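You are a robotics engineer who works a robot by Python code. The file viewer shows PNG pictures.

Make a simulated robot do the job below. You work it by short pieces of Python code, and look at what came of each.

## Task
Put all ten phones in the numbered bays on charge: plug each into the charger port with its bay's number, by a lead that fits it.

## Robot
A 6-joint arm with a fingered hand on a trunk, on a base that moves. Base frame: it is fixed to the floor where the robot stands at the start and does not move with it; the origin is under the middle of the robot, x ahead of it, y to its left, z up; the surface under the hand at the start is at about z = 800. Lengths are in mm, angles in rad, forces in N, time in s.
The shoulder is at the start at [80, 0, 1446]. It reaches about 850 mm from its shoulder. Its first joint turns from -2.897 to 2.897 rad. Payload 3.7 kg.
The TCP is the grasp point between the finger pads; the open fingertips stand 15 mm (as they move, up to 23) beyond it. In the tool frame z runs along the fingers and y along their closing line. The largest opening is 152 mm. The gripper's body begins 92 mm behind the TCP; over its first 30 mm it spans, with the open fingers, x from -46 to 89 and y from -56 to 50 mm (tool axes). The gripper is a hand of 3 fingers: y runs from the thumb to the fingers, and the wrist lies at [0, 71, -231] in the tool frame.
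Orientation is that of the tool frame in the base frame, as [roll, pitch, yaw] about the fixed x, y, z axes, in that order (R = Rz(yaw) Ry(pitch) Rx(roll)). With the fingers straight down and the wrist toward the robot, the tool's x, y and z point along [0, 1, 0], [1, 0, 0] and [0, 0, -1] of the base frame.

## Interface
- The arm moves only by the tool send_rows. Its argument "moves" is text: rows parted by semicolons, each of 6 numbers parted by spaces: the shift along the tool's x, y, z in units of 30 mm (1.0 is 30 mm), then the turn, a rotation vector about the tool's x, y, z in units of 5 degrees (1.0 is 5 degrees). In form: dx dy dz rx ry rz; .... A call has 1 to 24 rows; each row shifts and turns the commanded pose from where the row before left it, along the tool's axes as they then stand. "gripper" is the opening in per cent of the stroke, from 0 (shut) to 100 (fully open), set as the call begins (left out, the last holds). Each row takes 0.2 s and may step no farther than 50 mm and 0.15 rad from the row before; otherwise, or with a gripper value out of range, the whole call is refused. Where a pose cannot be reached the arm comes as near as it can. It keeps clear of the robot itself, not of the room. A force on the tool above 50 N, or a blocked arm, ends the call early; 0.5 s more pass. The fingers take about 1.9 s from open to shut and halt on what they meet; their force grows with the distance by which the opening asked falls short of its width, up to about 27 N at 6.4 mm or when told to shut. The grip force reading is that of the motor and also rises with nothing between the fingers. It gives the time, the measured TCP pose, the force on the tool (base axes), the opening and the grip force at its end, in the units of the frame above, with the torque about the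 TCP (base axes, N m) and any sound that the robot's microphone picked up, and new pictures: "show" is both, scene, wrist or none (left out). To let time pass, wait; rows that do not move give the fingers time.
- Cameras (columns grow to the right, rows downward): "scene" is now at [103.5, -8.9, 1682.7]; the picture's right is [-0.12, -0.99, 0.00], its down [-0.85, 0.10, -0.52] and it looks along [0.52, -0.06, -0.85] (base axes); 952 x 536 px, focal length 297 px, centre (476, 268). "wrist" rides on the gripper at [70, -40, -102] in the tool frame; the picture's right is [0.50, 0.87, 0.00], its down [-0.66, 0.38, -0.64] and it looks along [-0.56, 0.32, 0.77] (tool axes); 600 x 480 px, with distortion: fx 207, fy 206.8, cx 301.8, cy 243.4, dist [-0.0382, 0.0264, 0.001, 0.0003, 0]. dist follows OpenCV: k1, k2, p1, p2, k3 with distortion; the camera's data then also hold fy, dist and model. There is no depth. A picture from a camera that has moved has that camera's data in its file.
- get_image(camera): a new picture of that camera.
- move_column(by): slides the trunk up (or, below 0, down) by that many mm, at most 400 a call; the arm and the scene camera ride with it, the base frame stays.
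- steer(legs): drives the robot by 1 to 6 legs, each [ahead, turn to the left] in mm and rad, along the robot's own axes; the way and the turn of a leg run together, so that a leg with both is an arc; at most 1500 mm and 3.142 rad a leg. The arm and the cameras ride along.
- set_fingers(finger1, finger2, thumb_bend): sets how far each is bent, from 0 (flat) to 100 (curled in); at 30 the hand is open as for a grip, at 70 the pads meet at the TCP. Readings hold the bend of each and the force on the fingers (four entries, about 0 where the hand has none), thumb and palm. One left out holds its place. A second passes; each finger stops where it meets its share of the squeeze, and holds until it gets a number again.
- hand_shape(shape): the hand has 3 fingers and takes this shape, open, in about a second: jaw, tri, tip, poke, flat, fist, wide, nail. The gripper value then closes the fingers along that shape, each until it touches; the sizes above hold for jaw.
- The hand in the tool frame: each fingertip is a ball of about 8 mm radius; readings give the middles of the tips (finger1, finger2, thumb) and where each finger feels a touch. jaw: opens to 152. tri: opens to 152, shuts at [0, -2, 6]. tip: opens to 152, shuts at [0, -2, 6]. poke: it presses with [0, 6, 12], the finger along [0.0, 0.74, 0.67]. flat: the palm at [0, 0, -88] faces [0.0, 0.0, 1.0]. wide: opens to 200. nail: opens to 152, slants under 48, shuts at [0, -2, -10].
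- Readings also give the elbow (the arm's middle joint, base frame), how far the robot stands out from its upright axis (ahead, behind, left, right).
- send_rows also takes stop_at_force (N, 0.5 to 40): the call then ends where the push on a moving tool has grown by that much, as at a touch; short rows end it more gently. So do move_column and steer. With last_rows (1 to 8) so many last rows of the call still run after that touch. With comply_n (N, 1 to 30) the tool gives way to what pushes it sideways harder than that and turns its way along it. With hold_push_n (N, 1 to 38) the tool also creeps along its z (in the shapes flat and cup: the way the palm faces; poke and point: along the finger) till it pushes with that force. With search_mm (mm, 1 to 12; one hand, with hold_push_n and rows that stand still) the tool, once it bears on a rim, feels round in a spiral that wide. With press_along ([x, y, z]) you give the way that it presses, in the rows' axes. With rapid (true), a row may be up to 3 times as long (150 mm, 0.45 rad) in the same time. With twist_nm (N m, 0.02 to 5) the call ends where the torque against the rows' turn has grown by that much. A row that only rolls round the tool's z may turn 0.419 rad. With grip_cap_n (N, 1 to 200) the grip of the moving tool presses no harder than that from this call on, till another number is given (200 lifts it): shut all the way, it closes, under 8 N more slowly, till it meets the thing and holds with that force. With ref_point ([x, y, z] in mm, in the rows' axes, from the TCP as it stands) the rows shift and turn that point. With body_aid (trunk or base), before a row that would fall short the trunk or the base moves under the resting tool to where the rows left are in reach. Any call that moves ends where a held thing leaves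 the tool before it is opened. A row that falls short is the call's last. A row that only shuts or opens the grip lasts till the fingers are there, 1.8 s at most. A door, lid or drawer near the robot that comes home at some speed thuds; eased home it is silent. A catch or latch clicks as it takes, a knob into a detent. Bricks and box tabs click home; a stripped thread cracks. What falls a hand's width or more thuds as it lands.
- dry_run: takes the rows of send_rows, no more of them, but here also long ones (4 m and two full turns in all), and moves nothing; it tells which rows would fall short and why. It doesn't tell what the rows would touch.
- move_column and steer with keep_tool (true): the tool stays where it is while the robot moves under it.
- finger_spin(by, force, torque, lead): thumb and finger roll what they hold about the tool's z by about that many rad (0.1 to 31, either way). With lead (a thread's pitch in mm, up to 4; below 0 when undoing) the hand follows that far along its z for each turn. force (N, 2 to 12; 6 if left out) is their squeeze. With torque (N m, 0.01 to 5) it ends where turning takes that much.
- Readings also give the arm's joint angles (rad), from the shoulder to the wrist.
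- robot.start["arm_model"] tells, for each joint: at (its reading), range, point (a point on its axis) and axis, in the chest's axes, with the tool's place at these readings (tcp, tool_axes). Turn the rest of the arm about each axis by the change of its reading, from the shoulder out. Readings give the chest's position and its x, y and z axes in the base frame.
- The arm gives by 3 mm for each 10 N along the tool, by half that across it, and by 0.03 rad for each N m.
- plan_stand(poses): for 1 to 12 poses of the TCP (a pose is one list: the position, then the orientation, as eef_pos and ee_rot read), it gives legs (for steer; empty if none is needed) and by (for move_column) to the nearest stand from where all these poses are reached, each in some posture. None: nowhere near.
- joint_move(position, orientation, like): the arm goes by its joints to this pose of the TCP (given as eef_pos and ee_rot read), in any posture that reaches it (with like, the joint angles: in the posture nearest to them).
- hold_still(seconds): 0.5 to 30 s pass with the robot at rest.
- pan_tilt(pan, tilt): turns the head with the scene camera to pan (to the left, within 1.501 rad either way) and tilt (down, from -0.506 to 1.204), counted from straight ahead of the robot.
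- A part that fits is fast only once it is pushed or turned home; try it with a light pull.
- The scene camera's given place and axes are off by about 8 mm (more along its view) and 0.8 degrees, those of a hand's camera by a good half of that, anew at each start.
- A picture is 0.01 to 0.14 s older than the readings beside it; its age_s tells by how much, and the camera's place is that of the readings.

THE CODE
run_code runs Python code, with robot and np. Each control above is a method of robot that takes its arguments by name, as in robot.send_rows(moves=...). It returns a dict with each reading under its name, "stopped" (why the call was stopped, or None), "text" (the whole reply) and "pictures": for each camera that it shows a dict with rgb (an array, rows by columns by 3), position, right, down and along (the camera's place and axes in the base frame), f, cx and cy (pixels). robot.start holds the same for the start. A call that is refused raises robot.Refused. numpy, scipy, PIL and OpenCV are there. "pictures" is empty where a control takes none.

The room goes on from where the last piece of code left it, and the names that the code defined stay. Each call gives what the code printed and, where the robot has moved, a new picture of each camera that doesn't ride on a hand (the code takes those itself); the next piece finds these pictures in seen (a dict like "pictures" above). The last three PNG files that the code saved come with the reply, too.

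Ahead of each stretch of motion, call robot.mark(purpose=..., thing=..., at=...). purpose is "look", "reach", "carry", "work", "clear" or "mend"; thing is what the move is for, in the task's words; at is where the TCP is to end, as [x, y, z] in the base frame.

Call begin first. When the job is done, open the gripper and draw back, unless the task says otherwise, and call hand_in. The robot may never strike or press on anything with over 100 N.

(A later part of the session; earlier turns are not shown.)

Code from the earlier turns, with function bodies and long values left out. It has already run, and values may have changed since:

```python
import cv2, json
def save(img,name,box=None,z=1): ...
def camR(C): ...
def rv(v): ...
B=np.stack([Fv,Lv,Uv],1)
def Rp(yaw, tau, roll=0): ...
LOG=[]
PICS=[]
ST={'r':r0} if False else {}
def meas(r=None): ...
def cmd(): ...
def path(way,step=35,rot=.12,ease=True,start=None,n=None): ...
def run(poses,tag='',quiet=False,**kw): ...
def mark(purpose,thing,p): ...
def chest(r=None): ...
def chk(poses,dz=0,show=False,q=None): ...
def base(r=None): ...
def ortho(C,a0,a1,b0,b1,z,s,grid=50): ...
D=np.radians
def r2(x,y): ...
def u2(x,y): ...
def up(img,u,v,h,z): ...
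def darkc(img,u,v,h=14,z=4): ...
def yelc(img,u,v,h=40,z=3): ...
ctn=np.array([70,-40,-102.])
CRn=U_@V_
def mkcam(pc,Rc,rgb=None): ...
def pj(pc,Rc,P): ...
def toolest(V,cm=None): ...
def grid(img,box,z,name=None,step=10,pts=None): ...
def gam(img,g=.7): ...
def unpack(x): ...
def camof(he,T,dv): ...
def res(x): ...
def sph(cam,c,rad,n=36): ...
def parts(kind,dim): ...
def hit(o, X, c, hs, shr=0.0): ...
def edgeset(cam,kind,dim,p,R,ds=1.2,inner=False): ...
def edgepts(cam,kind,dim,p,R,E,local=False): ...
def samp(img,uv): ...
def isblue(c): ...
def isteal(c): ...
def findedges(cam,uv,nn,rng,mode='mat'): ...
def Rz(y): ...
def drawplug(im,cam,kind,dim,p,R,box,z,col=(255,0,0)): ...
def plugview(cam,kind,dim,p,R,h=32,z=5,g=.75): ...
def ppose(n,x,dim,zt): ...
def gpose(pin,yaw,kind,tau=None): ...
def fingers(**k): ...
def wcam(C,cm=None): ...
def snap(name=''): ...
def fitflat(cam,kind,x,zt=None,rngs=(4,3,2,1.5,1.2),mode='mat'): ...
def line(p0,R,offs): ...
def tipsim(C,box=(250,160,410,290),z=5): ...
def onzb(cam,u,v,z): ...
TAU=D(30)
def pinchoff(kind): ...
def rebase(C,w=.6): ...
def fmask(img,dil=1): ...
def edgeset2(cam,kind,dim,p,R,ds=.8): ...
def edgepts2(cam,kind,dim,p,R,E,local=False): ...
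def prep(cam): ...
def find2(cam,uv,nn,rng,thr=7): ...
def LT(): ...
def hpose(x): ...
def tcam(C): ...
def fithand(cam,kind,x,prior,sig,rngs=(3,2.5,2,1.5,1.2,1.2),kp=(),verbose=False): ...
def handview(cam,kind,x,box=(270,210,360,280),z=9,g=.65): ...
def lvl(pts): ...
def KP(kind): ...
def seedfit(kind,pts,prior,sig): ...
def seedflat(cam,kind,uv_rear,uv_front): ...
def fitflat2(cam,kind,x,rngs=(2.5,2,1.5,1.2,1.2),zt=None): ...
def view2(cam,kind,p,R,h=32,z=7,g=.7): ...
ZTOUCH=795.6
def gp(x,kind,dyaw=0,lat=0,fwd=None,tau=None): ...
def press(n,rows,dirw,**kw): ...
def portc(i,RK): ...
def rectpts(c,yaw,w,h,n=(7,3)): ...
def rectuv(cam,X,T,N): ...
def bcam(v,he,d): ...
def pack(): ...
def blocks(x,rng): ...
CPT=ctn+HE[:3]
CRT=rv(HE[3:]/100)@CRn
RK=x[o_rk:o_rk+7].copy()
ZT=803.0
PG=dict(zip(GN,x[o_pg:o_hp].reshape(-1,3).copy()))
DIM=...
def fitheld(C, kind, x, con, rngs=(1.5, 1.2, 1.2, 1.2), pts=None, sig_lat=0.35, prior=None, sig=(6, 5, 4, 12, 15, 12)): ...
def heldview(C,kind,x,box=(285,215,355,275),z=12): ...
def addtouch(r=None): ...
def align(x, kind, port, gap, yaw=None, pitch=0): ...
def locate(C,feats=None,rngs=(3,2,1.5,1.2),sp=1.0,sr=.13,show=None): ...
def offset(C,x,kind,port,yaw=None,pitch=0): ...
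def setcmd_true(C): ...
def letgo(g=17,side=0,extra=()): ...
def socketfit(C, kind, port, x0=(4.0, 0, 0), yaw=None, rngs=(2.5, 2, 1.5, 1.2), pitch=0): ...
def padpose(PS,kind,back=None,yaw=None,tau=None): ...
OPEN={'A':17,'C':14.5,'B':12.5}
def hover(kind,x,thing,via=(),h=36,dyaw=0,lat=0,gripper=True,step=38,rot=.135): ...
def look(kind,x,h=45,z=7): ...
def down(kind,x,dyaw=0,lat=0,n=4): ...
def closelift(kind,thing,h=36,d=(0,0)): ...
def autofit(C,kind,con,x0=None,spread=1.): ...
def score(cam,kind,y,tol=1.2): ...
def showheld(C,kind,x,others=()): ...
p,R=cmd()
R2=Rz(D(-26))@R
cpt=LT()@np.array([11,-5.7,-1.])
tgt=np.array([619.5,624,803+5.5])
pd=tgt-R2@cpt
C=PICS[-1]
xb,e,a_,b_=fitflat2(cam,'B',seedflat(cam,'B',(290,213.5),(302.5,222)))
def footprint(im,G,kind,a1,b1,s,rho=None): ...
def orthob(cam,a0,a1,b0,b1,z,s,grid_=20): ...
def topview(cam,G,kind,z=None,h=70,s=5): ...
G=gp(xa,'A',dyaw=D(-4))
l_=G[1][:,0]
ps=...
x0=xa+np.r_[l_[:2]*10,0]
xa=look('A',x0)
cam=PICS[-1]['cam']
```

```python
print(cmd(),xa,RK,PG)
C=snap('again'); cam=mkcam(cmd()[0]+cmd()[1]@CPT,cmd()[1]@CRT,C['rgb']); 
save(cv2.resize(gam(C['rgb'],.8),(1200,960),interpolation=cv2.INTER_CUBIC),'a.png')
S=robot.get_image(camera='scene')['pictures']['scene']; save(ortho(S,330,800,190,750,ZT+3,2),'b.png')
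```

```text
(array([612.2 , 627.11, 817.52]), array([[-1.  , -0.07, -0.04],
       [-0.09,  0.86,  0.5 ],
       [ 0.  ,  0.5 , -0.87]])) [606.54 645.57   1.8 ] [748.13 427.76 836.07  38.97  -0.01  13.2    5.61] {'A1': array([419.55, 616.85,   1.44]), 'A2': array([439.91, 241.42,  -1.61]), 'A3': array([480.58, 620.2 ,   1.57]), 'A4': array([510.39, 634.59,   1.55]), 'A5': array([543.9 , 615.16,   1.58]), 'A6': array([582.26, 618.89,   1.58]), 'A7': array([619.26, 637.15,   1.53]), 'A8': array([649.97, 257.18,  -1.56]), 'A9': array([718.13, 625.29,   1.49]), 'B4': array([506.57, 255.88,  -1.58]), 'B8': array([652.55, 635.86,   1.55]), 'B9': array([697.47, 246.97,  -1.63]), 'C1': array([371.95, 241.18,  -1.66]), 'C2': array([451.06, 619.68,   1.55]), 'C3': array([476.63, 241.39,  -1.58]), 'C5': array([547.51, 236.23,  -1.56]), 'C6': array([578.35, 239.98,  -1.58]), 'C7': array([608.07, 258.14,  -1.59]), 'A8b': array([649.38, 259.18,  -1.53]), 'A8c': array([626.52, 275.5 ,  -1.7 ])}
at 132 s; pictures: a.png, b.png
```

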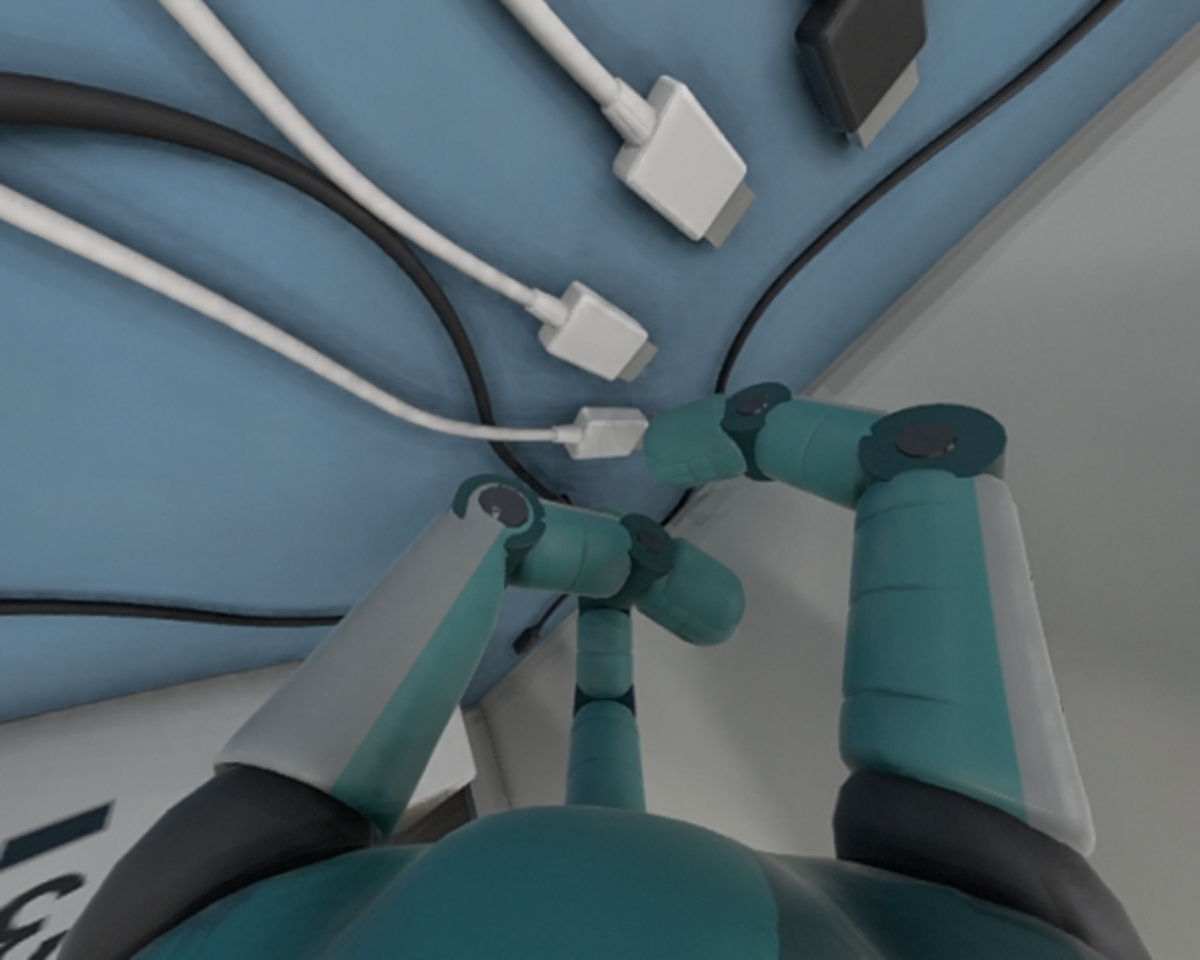

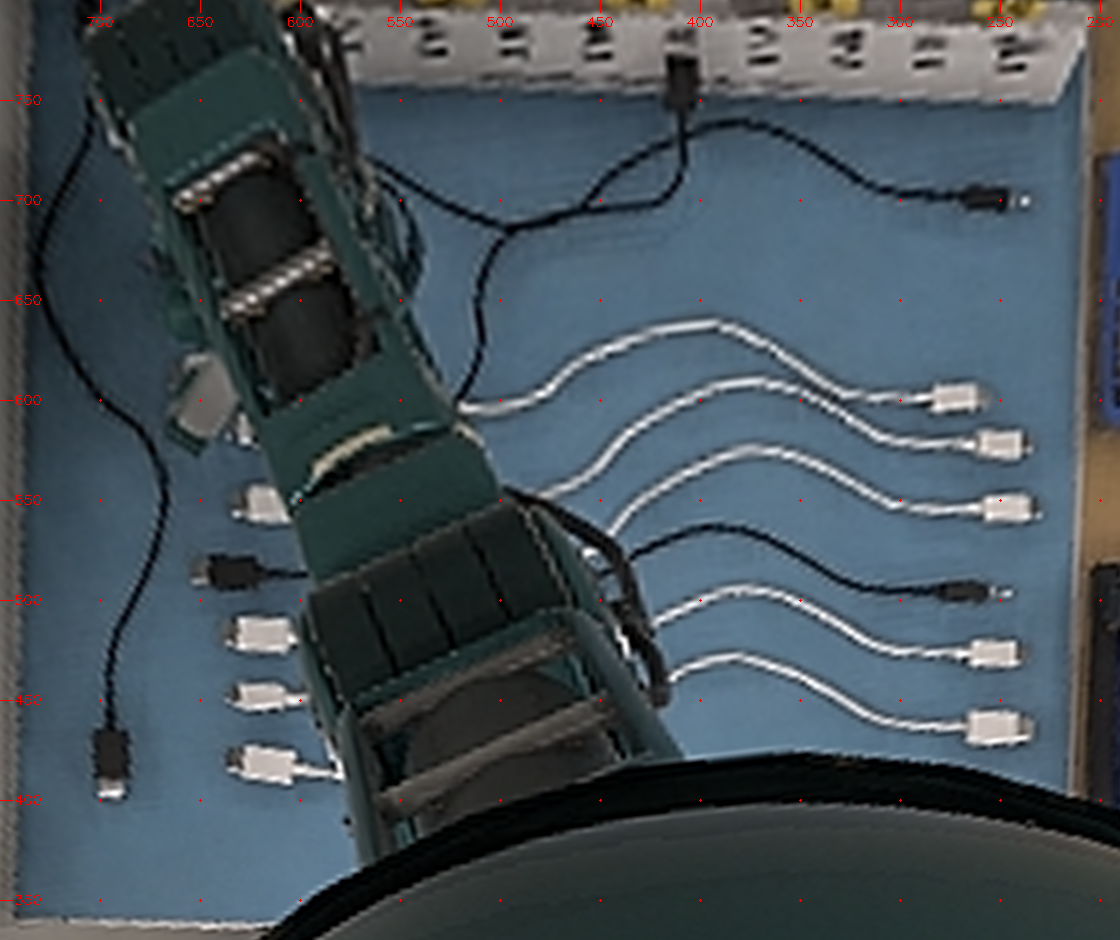

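```python
xa=look('A',xa); cam=PICS[-1]['cam']
ims=[]
for dy,lat,fw_ in ((0,0,18.8),(-8,-2,16),(-10,-3,14)):
    G=gp(xa,'A',D(dy),lat,fw_); ims.append(topview(cam,G,'A',h=55,s=5)); print(G[0])
save(np.hstack(ims),'b.png')
```

```text
plug [605.87 645.56] 103.5 shift [-0.67 -0.01] 1.01 128 165
[610.25 627.28 795.6 ]
[610.58 630.31 795.6 ]
[610.85 632.47 795.6 ]
at 132 s; pictures: a.png, b.png
```

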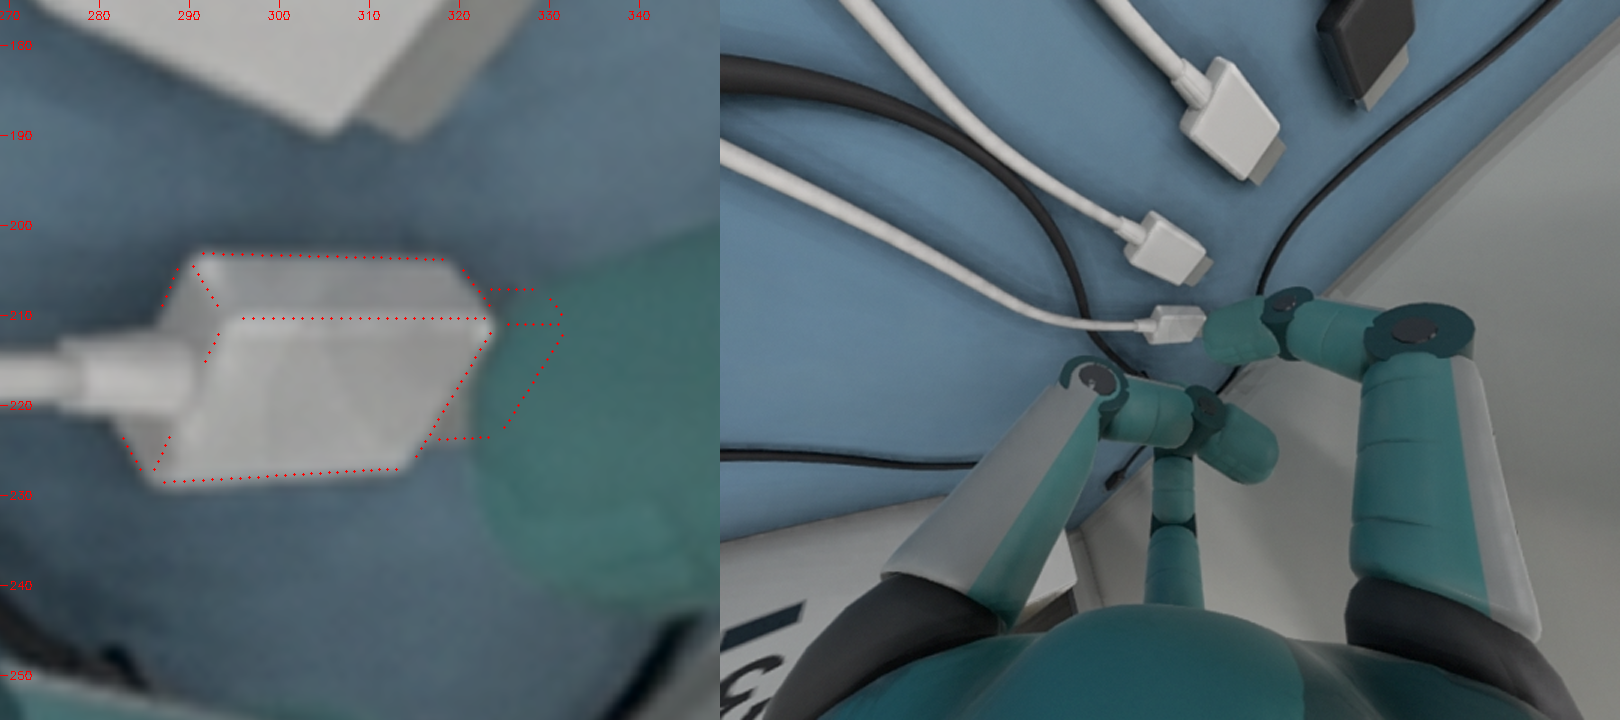

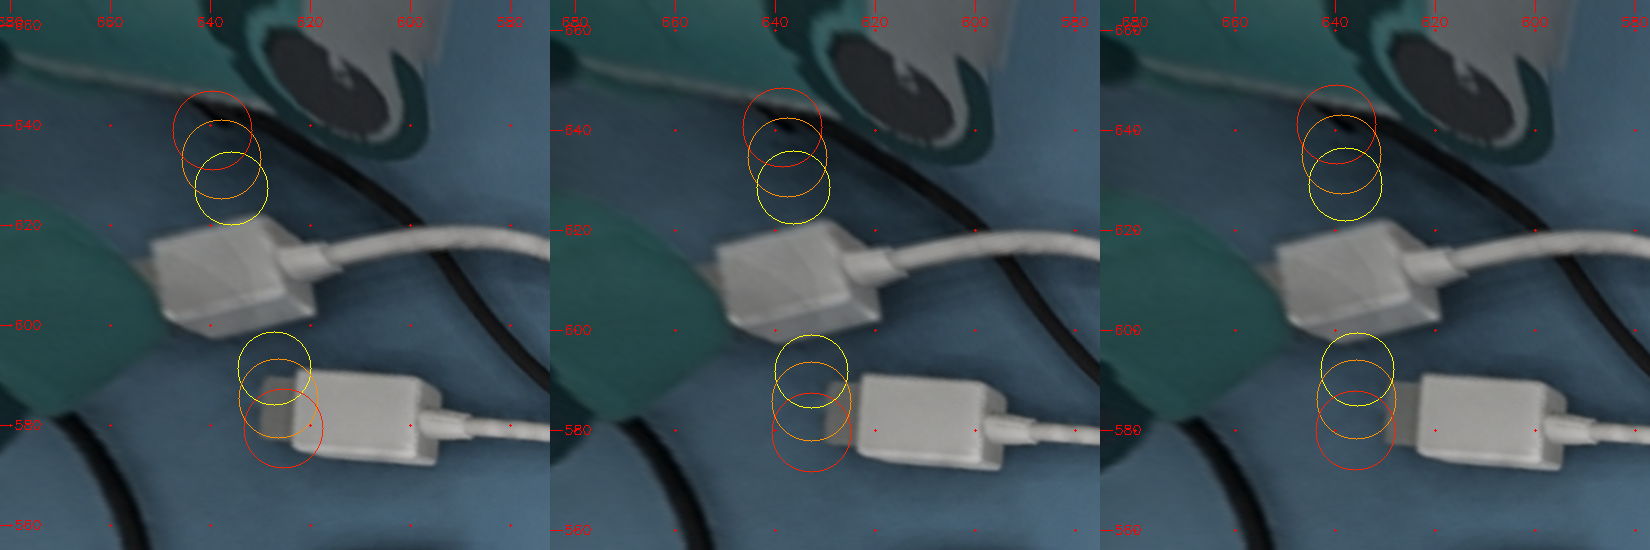

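```python
def down2(kind,x,dyaw=0,lat=0,fwd=None,n=1.5,ahead=0,up=.7):
    G=gp(x,kind,dyaw,lat,fwd); f=np.array([np.cos(x[2]),np.sin(x[2]),0])
    r=run(path([(G[0]+f*ahead+[0,0,8],G[1]),(G[0]+[0,0,2.2],G[1])],step=10),'near',quiet=True)
    r=press(n,4,[0,0,-1]); C=snap('touch'); p,R=toolest(C); Fz=r['contact_force'][2]
    ST['cmd']=(B@(np.r_[cmd()[0][:2],p[2]-.6*Fz]),ST['cmd'][1])
    ok=Fz>.5 and abs(p[2]-ZTOUCH)<2.6; print('z',round(p[2],1),'Fz',Fz,'ok',ok,r.get('touch'))
    if ok: p,R=cmd(); run([(p+[0,0,.6*Fz+up],R)],'ease')
    return ok
G=gp(xa,'A',D(-9),-2.3,16); mark('reach','USB plug of a white lead',G[0])
ok=down2('A',xa,D(-9),-2.3,16,ahead=2.5)
C=snap('down'); save(cv2.resize(gam(C['rgb'],.8)[140:330,200:440],None,fx=5,fy=5,interpolation=cv2.INTER_CUBIC),'a.png')
```

```text
press None {} p [611.65 629.98 796.5 ] F [-0.52  0.15  3.  ] [1.0, 2.3]
z 796.5 Fz 3.0 ok True [[16.1, 4.7, -2.8], [-30.8, 13.5, -5.3], None]
ease t 134.8 stop None p [610.78 630.66 796.8 ] err [ 0.03  0.29 -0.37] rerr [ 0.02 -0.29  0.06] F [0.31 0.4  0.3 ] ff [0.1, 0.0, 0.0, 0.0, 0.0, 0.0] zc 1446.3
at 135 s; pictures: scene, a.png
```

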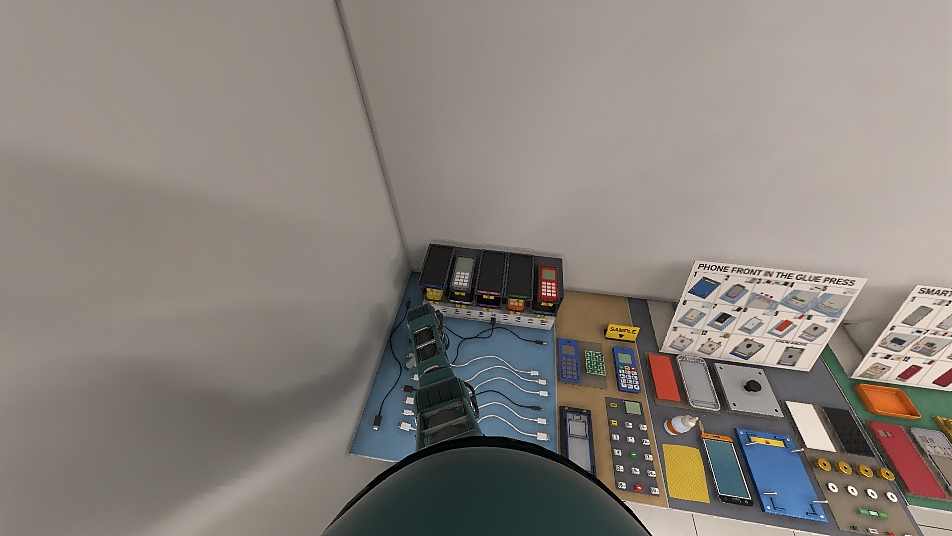

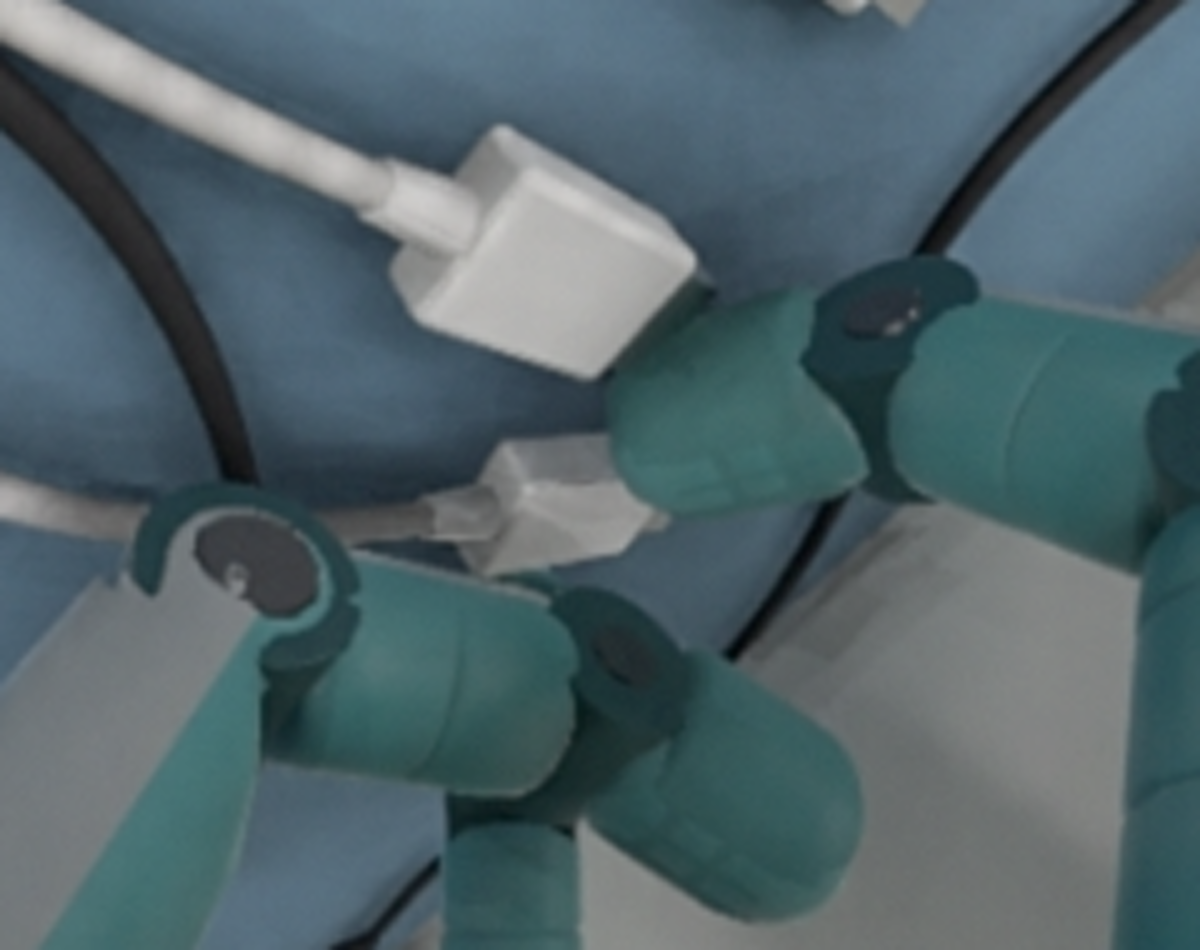

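```python
Cc,C=closelift('A','USB plug of a white lead',h=30,d=(0,-4))
con=addtouch(); print(con)
x=autofit(C,'A',con,x0=[15,con[1],con[2]+1,5,0,0]); showheld(C,'A',x)
save(cv2.resize(gam(C['rgb'],.8),(1200,960),interpolation=cv2.INTER_CUBIC),'b.png')
```

```text
fingers None [71.0, 71.0, 100.0] [(18.8, -8.6), (16.9, -9.4), (-29.4, -40.9)] [13.6, 13.4, 0.0, 0.0, 0.0, 0.0]
lift t 137.1 stop None p [610.86 627.82 828.3 ] err [0.11 1.45 1.13] rerr [ 0.09 -0.45 -0.17] F [-0.38  0.17  0.1 ] ff [13.2, 13.1, 0.0, 0.0, 0.0, 0.0] zc 1446.3
[array([ 3.7, 16.4, 12. ]), array([  2.1, -14.9,  12.1])] [array([7.7, 9. , 6.1]), array([ 7.9, -7.5,  6.4])]
[7.78 0.75 6.22]
[(23.3, [15.0, 1.0, 7.9, 0.9, -3.6, -3.8]), (23.1, [15.0, 1.0, 7.9, 0.9, -3.6, -3.5]), (19.9, [14.9, 1.3, 7.9, 3.0, -2.6, -5.9])]
held [15.06  0.99  7.93  0.97 -3.39 -4.09  1.  ] rms 0.56 n 68 sd [0.59 0.36 0.35 0.66 0.6  1.29] contact in plug [-7.2  0.  -2.1]
at 137 s; pictures: scene, a.png, b.png
```

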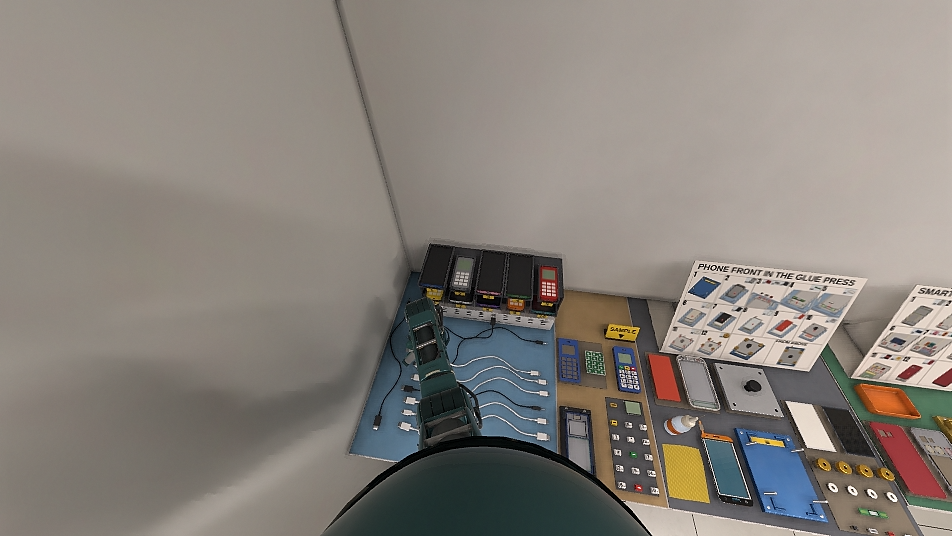

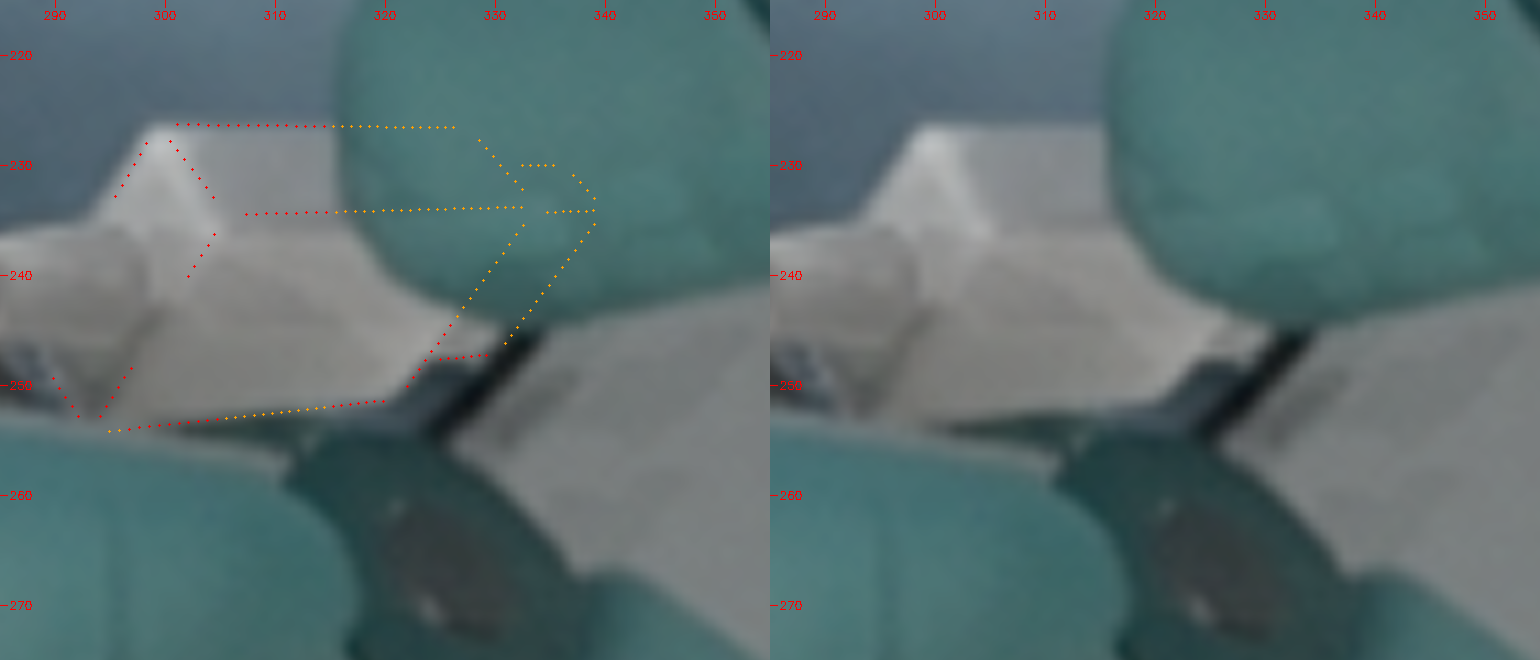

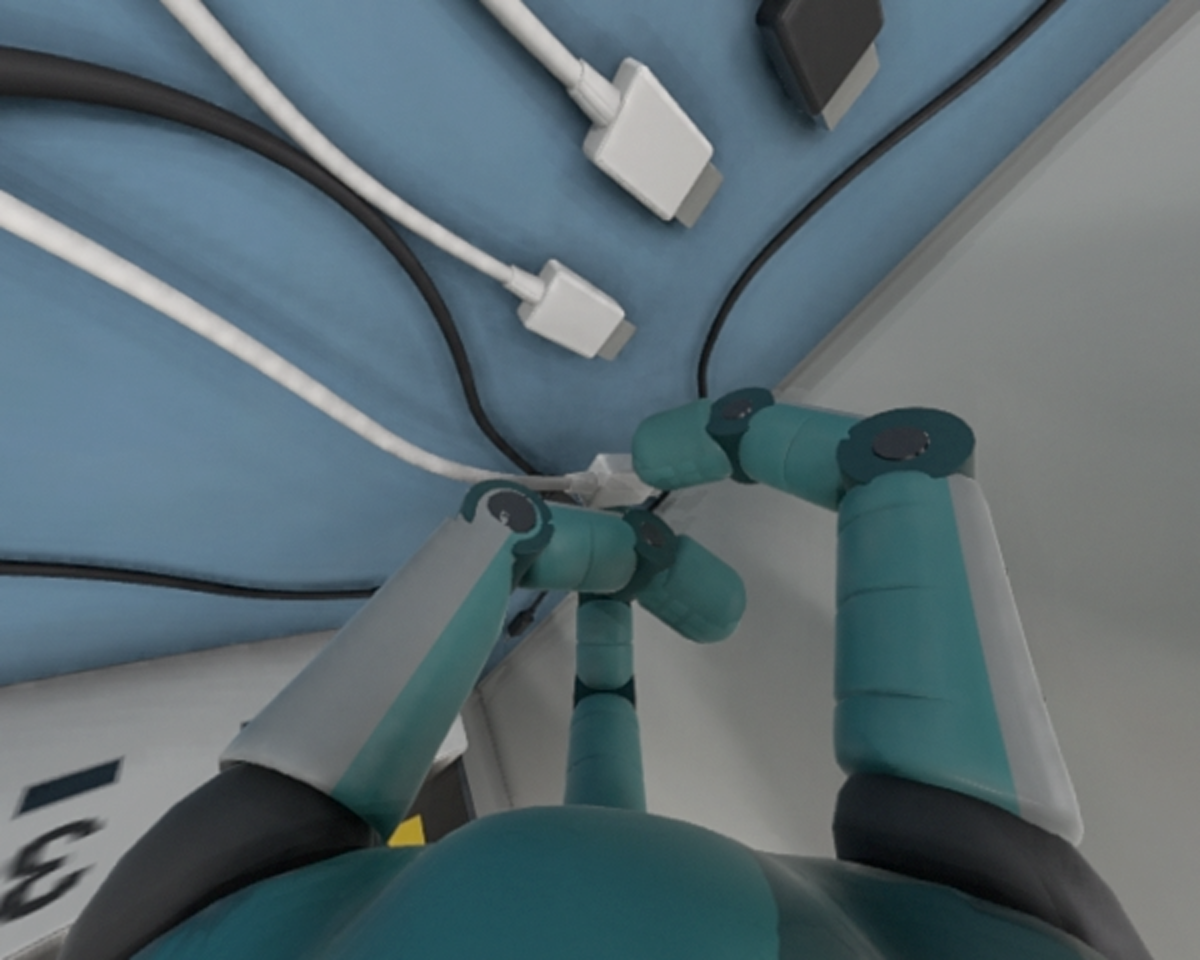

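```python
def carry(x,kind,port,via,thing,gap=14,step=36,rot=.12,yaw=None,pitch=0):
    T=align(x,kind,port,gap,yaw,pitch); ps=path([(np.array(p,float),Rp(D(y),TAU)) for p,y in via]+[T],step=step,rot=rot); c=chk(ps+[align(x,kind,port,-9,yaw,pitch)]); print('rows',len(ps),c[:2],T[0])
    assert c[1]<2e-3 and c[0]>.015
    mark('carry',thing,T[0]); return run(ps,'carry')
def portview(C,x,kind,port,box=(270,205,390,305),z=7,wh=None):
    cam=C['cam']; im=grid(gam(C['rgb'],.7),box,z); Tt=C['T']; p,R=hpose(x); w,h=wh or (RK[5],RK[6])
    def dots(P,col):
        for u,v in pj(cam['position'],camR(cam),P): cv2.circle(im,(int(round((u-box[0])*z)),int(round((v-box[1])*z))),1,col,-1)
    for i in range(1,11): dots(rectpts(portc(i,RK),RK[4],RK[5],RK[6],n=(9,3))[0],(0,255,0))
    dots(rectpts(port,RK[4],w,h,n=(9,3))[0],(255,255,0))
    pw,Rw=Tt[0]+Tt[1]@p,Tt[1]@R; E=edgeset2(cam,kind,DIM[kind],pw,Rw); uv,_=edgepts2(cam,kind,DIM[kind],pw,Rw,E)
    for u,v in uv: cv2.circle(im,(int(round((u-box[0])*z)),int(round((v-box[1])*z))),1,(255,0,0),-1)
    return im
P=portc(10,RK)
r=carry(x,'A',P,[((622,595,858),82),((652,460,882),45),((678,310,868),8),((690,262,842),0)],'USB plug to charger port 10')
C=snap('front10'); con=addtouch(); x=fitheld(C,'A',x,con); locate(C); offset(C,x,'A',P)
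save(np.hstack([portview(C,x,'A',P),cv2.resize(gam(C['rgb'],.8),(875,700),interpolation=cv2.INTER_CUBIC)]),'a.png')
```

```text
rows 17 (np.float64(0.183), np.float64(0.0)) [709.04 252.68 827.23]
carry t 141.0 stop None p [709.76 251.46 827.5 ] err [ 0.72 -1.22  0.27] rerr [-0.03 -0.12 -0.31] F [-0.6  -0.29 -1.  ] ff [13.2, 13.2, 0.0, 0.0, 0.0, 0.1] zc 1446.3
held [14.69  0.68  7.83 -0.73 -3.94 -3.08  1.  ] rms 0.48 n 77 sd [0.65 0.37 0.37 0.8  0.67 1.06] contact in plug [-6.9  0.  -1.8]
locate [ 0.83 -0.23  0.44  0.03 -0.   -0.02] sd [0.53 0.16 0.29] rms 0.19 [('P7', 17), ('P8', 24), ('P9', 18)]
tip-port (fwd,left,up) [-13.07  -1.15   0.41] angle (roll,-pitch,yaw) [ 1.13  0.59 -1.83]
Traceback (most recent call last):
  File "code83", line 17, in <module>
    save(np.hstack([portview(C,x,'A',P),cv2.resize(gam(C['rgb'],.8),(875,700),interpolation=cv2.INTER_CUBIC)]),'a.png')
                    ~~~~~~~~^^^^^^^^^^^
  File "code83", line 9, in portview
    for i in range(1,11): dots(rectpts(portc(i,RK),RK[4],RK[5],RK[6],n=(9,3))[0],(0,255,0))
                          ~~~~^^^^^^^^^^^^^^^^^^^^^^^^^^^^^^^^^^^^^^^^^^^^^^^^^^^^^^^^^^^^^
  File "code83", line 8, in dots
    for u,v in pj(cam['position'],camR(cam),P): cv2.circle(im,(int(round((u-box[0])*z)),int(round((v-box[1])*z))),1,col,-1)
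                                                ~~~~~~~~~~^^^^^^^^^^^^^^^^^^^^^^^^^^^^^^^^^^^^^^^^^^^^^^^^^^^^^^^^^^^^^^^^^
cv2.error: OpenCV(4.12.0) :-1: error: (-5:Bad argument) in function 'circle'
> Overload resolution failed:
>  - Can't parse 'center'. Sequence item with index 0 has a wrong type
>  - Can't parse 'center'. Sequence item with index 0 has a wrong type
at 142 s; pictures: scene
```

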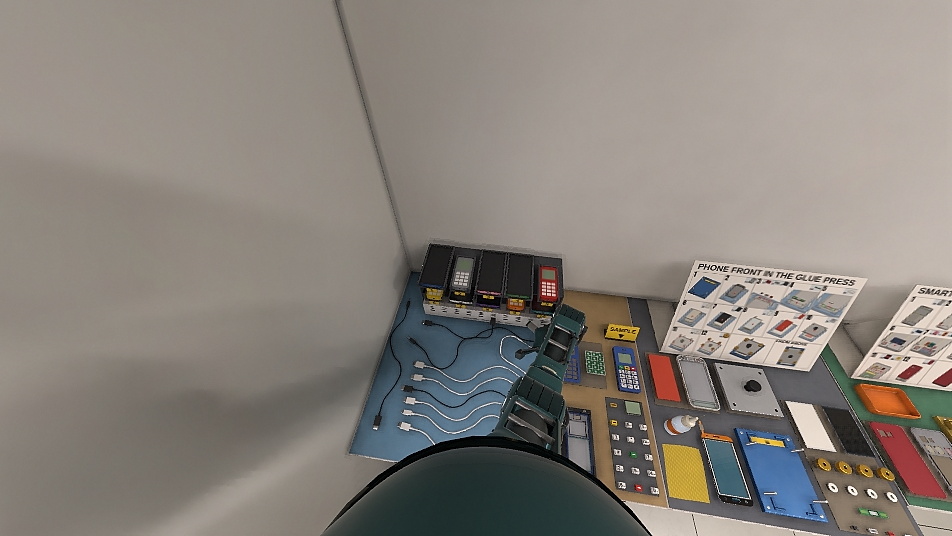

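```python
def portview(C,x,kind,port,box=(270,185,390,285),z=7,wh=None):
    cam=C['cam']; im=grid(gam(C['rgb'],.7),box,z); Tt=C['T']; w,h=wh or (RK[5],RK[6])
    def d2(uv,col):
        for u,v in uv:
            if abs(u)<2000 and abs(v)<2000: cv2.circle(im,(int(round((u-box[0])*z)),int(round((v-box[1])*z))),1,col,-1)
    def dots(P,col):
        if ((P-cam['position'])@camR(cam)[:,2]).min()>10: d2(pj(cam['position'],camR(cam),P),col)
    for i in range(1,11): dots(rectpts(portc(i,RK),RK[4],RK[5],RK[6],n=(9,3))[0],(0,255,0))
    dots(rectpts(port,RK[4],w,h,n=(9,3))[0],(255,255,0))
    if x is not None:
        p,R=hpose(x); pw,Rw=Tt[0]+Tt[1]@p,Tt[1]@R; E=edgeset2(cam,kind,DIM[kind],pw,Rw); d2(edgepts2(cam,kind,DIM[kind],pw,Rw,E)[0],(255,0,0))
    return im
save(np.hstack([portview(C,x,'A',P),cv2.resize(gam(C['rgb'],.8),(875,700),interpolation=cv2.INTER_CUBIC)]),'a.png'); showheld(C,'A',x) if 0 else None
save(heldview(C,'A',x,z=11),'b.png')
```

```text
at 142 s; pictures: a.png, b.png
```

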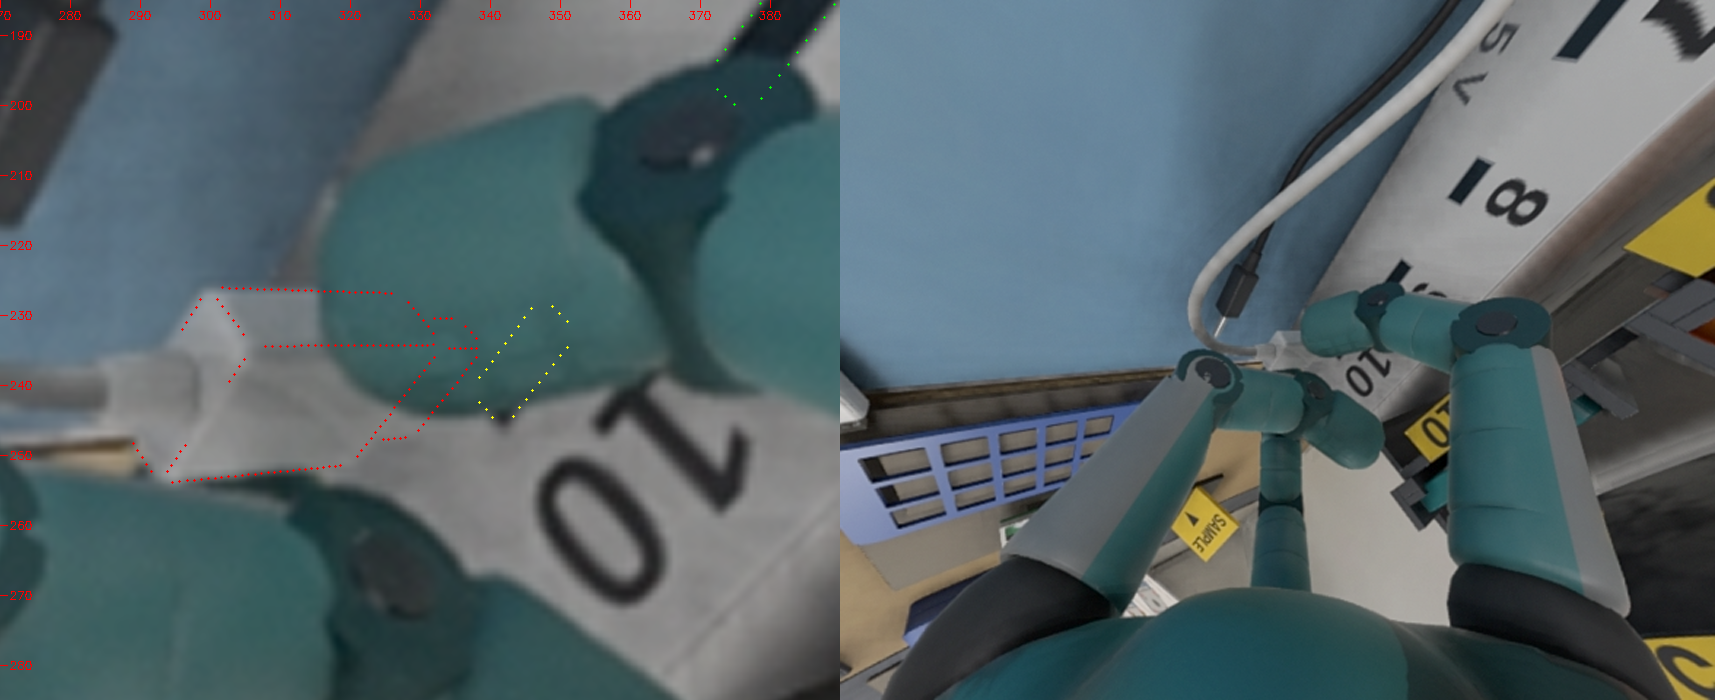

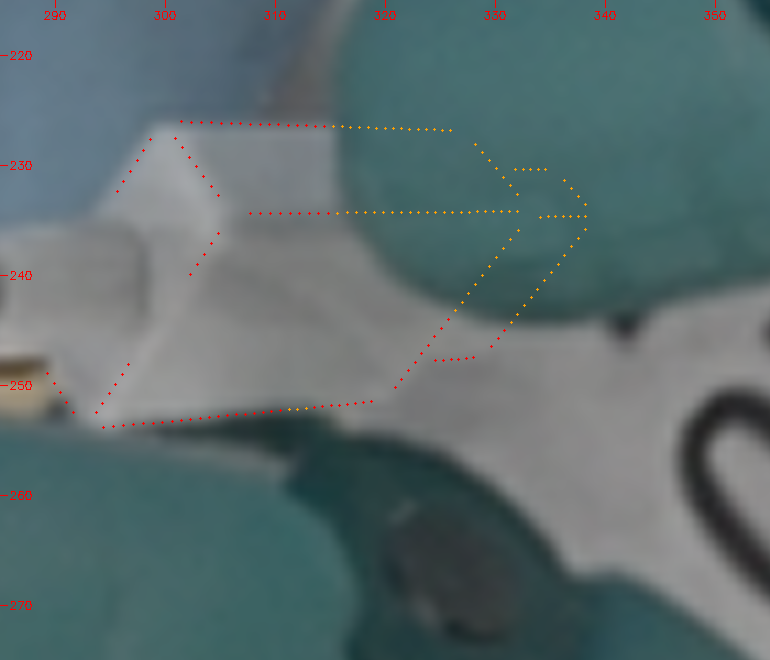

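```python
setcmd_true(C); T=align(x,'A',P,3); mark('work','USB plug into charger port 10',align(x,'A',P,-4.3)[0])
r=run(path([T],step=6),'near')
C=snap('near10'); con=addtouch(); x2=fitheld(C,'A',x,con); locate(C); offset(C,x,'A',P); offset(C,x2,'A',P)
save(np.hstack([portview(C,x2,'A',P),cv2.resize(gam(C['rgb'],.8),(875,700),interpolation=cv2.INTER_CUBIC)]),'a.png')
```

```text
near t 142.5 stop None p [720.18 254.15 826.5 ] err [-0.33  1.88 -0.71] rerr [0.3  0.03 0.12] F [-1.11  0.36  0.2 ] ff [13.2, 13.2, 0.0, 0.0, 0.1, 0.1] zc 1446.3
held [14.89  1.04  8.11  0.29 -3.14 -1.39  1.01] rms 0.47 n 76 sd [0.57 0.35 0.34 0.58 0.48 1.07] contact in plug [-7.  -0.  -1.9]
locate [ 0.46  0.61  0.52  0.03 -0.   -0.01] sd [0.48 0.16 0.27] rms 0.23 [('P7', 17), ('P8', 24), ('P9', 15)]
tip-port (fwd,left,up) [-3.29  1.77 -0.21] angle (roll,-pitch,yaw) [0.21 0.02 0.07]
tip-port (fwd,left,up) [-3.12  2.25  0.24] angle (roll,-pitch,yaw) [ 1.84 -0.82  1.06]
at 143 s; pictures: scene, a.png
```

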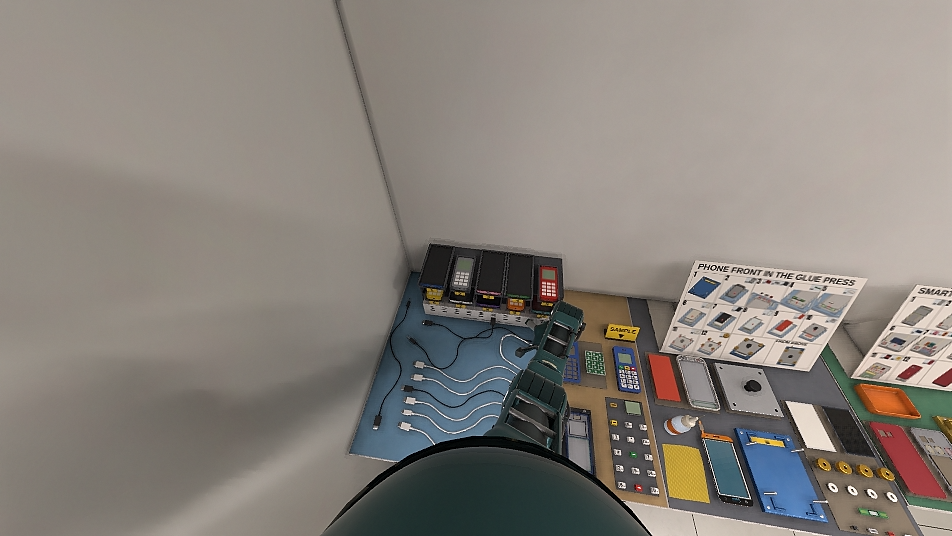

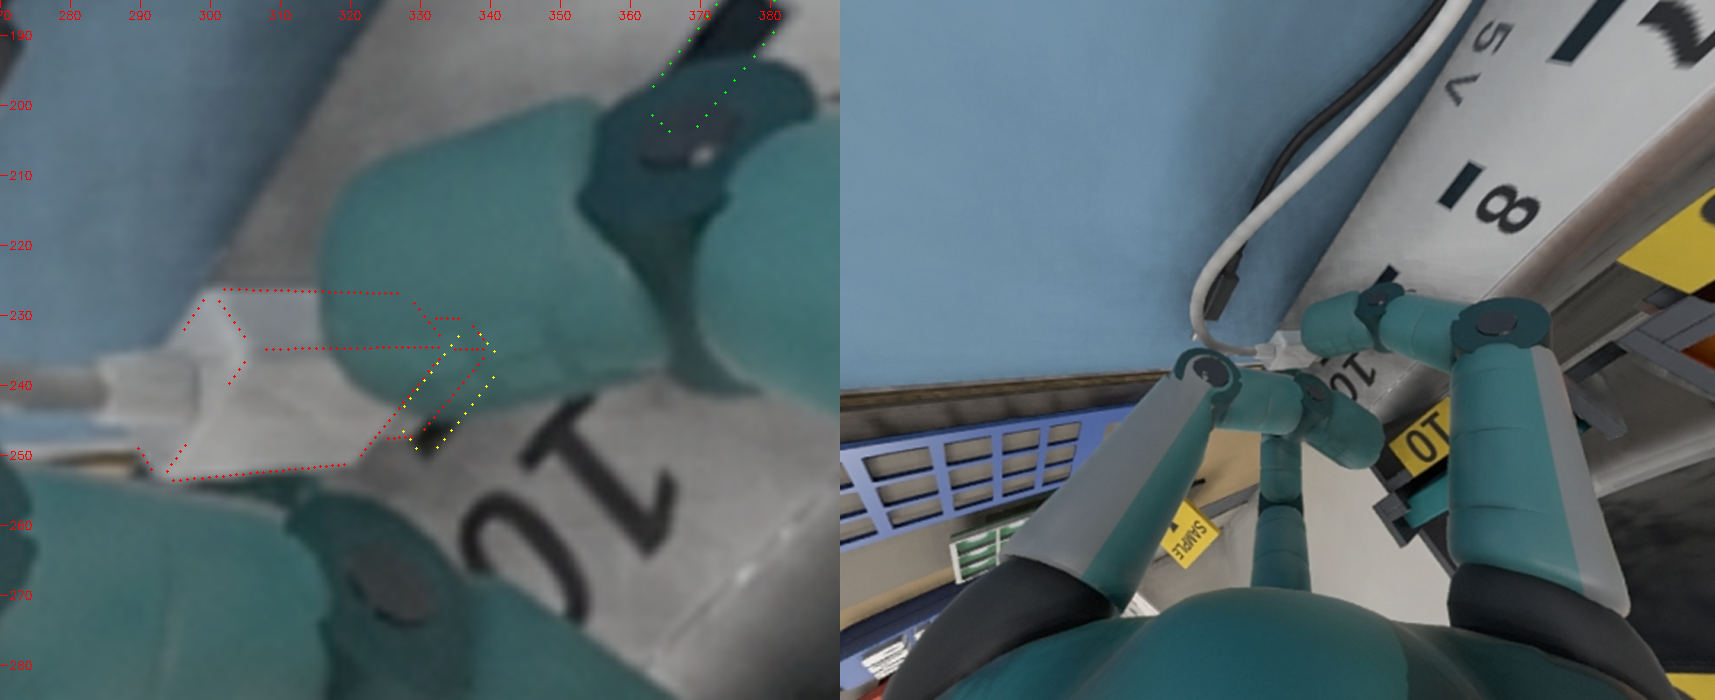

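```python
def tipoff(C,x,kind,port,yaw=None,pitch=0):
    Tt=C['T']; p,R=hpose(x); Rw=Rz(RK[4] if yaw is None else yaw)@rv([0,-pitch,0]); tip=Tt[0]+Tt[1]@(p+R[:,0]*DIM[kind][3]); return Rw.T@(tip-port)
def step(d,tag='step',n=1,**kw):
    p,R=cmd(); Rw=Rz(RK[4]); return run([(p+Rw@np.array(d,float)*(i+1)/n,R) for i in range(n)],tag,**kw)
xm=(x+x2)/2; setcmd_true(C); o=tipoff(C,xm,'A',P); print(o)
r=step([-o[0]-1.0,-o[1],-o[2]])
C=snap('near10b'); locate(C); offset(C,xm,'A',P)
```

```text
[-3.21  2.01  0.02]
step t 143.0 stop None p [723.2  251.69 827.9 ] err [ 0.79 -0.33  0.9 ] rerr [ 0.03  0.06 -0.01] F [-0.69  0.91 -0.4 ] ff [13.7, 13.2, 0.0, 0.0, 0.0, 0.1] zc 1446.3
locate [ 0.55  0.    0.57  0.01 -0.   -0.01] sd [0.42 0.15 0.25] rms 0.19 [('P7', 9), ('P8', 24), ('P9', 20)]
tip-port (fwd,left,up) [ 0.26 -0.84  1.06] angle (roll,-pitch,yaw) [ 1.07 -0.43  0.54]
at 143 s; pictures: scene
```

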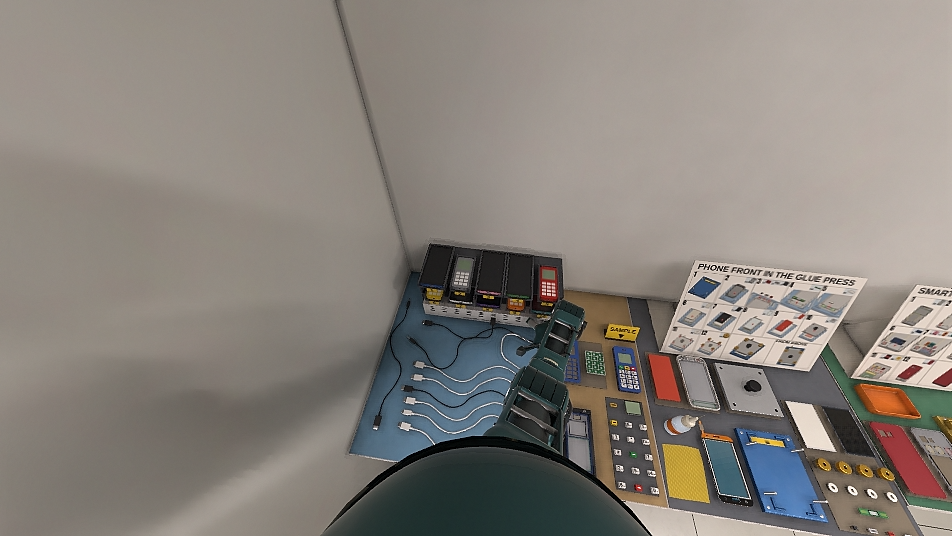

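```python
C2=snap('again'); locate(C2); offset(C2,xm,'A',P)
for c in PICS[-5:]:
    p1,R1=meas(c['r']); R2=B.T@camR(c)@CRn.T; p2=B.T@np.array(c['position'])-R2@ctn
    print(c['name'],c.get('age_s'),'cmd',c['cmd'][0],'eef',p1,'cam',p2,'true',c.get('T',[None])[0])
for l in LOG[-4:]: print(l['t'],l['joint angles'],l['chest position'])
```

```text
locate [ 0.52 -0.01  0.57  0.02 -0.   -0.02] sd [0.42 0.15 0.25] rms 0.16 [('P7', 9), ('P8', 24), ('P9', 19)]
tip-port (fwd,left,up) [ 0.24 -0.85  1.06] angle (roll,-pitch,yaw) [ 1.07 -0.43  0.53]
lift 0.022 cmd [610.75 626.37 827.17] eef [610.86 627.82 828.3 ] cam [611.79 628.63 827.06] true None
front10 0.028 cmd [709.04 252.68 827.23] eef [709.76 251.46 827.5 ] cam [709.74 252.95 827.54] true [710.35 252.13 827.86]
near10 0.03 cmd [720.51 252.27 827.21] eef [720.18 254.15 826.5 ] cam [718.63 253.89 825.77] true [720.23 254.05 827.01]
near10b 0.031 cmd [722.42 252.02 827.  ] eef [723.2  251.69 827.9 ] cam [723.77 249.83 827.52] true [723.68 251.18 828.04]
again 0.031 cmd [722.42 252.02 827.  ] eef [723.2  251.69 827.9 ] cam [723.77 249.83 827.52] true [723.65 251.17 828.05]
137.1 [-0.426, 0.358, 0.0, 1.054, -0.164, -1.47, -1.182] [418.8, 112.0, 1446.3]
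141.0 [0.41, 0.452, 0.0, 0.881, 0.028, -1.466, -0.37] [418.6, 111.8, 1446.3]
142.5 [0.396, 0.482, 0.0, 0.82, 0.014, -1.422, -0.387] [418.6, 111.9, 1446.3]
143.0 [0.4, 0.501, 0.0, 0.792, 0.014, -1.412, -0.391] [418.5, 112.0, 1446.3]
at 143 s; pictures: none, as the robot has not moved
```

```python
setcmd_true(C2); p,R=cmd()
r=run(line(p,R,[(.3,.6,-.8),(1.2,.6,-.8),(2.4,.6,-.8),(3.6,.6,-.8)]),'in',stop_at_force=3.5)
C=snap('in10'); locate(C); offset(C,xm,'A',P); print(lvl(r['touch']))
```

```text
in t 144.4 stop None p [724.17 250.81 827.4 ] err [-3.08 -0.96  0.15] rerr [-0.02  0.09  0.02] F [-2.45  0.76 -0.1 ] ff [13.6, 13.2, 0.0, 0.0, 0.0, 0.1] zc 1446.3
locate [-0.41  0.37 -0.2   0.02  0.   -0.01] sd [0.42 0.15 0.25] rms 0.18 [('P7', 9), ('P8', 24), ('P9', 18)]
tip-port (fwd,left,up) [ 1.5  -0.12  0.1 ] angle (roll,-pitch,yaw) [ 1.05 -0.41  0.52]
[array([7.4, 8.6, 6.8]), array([ 6. , -6.6,  7.5])]
at 144 s; pictures: scene
```

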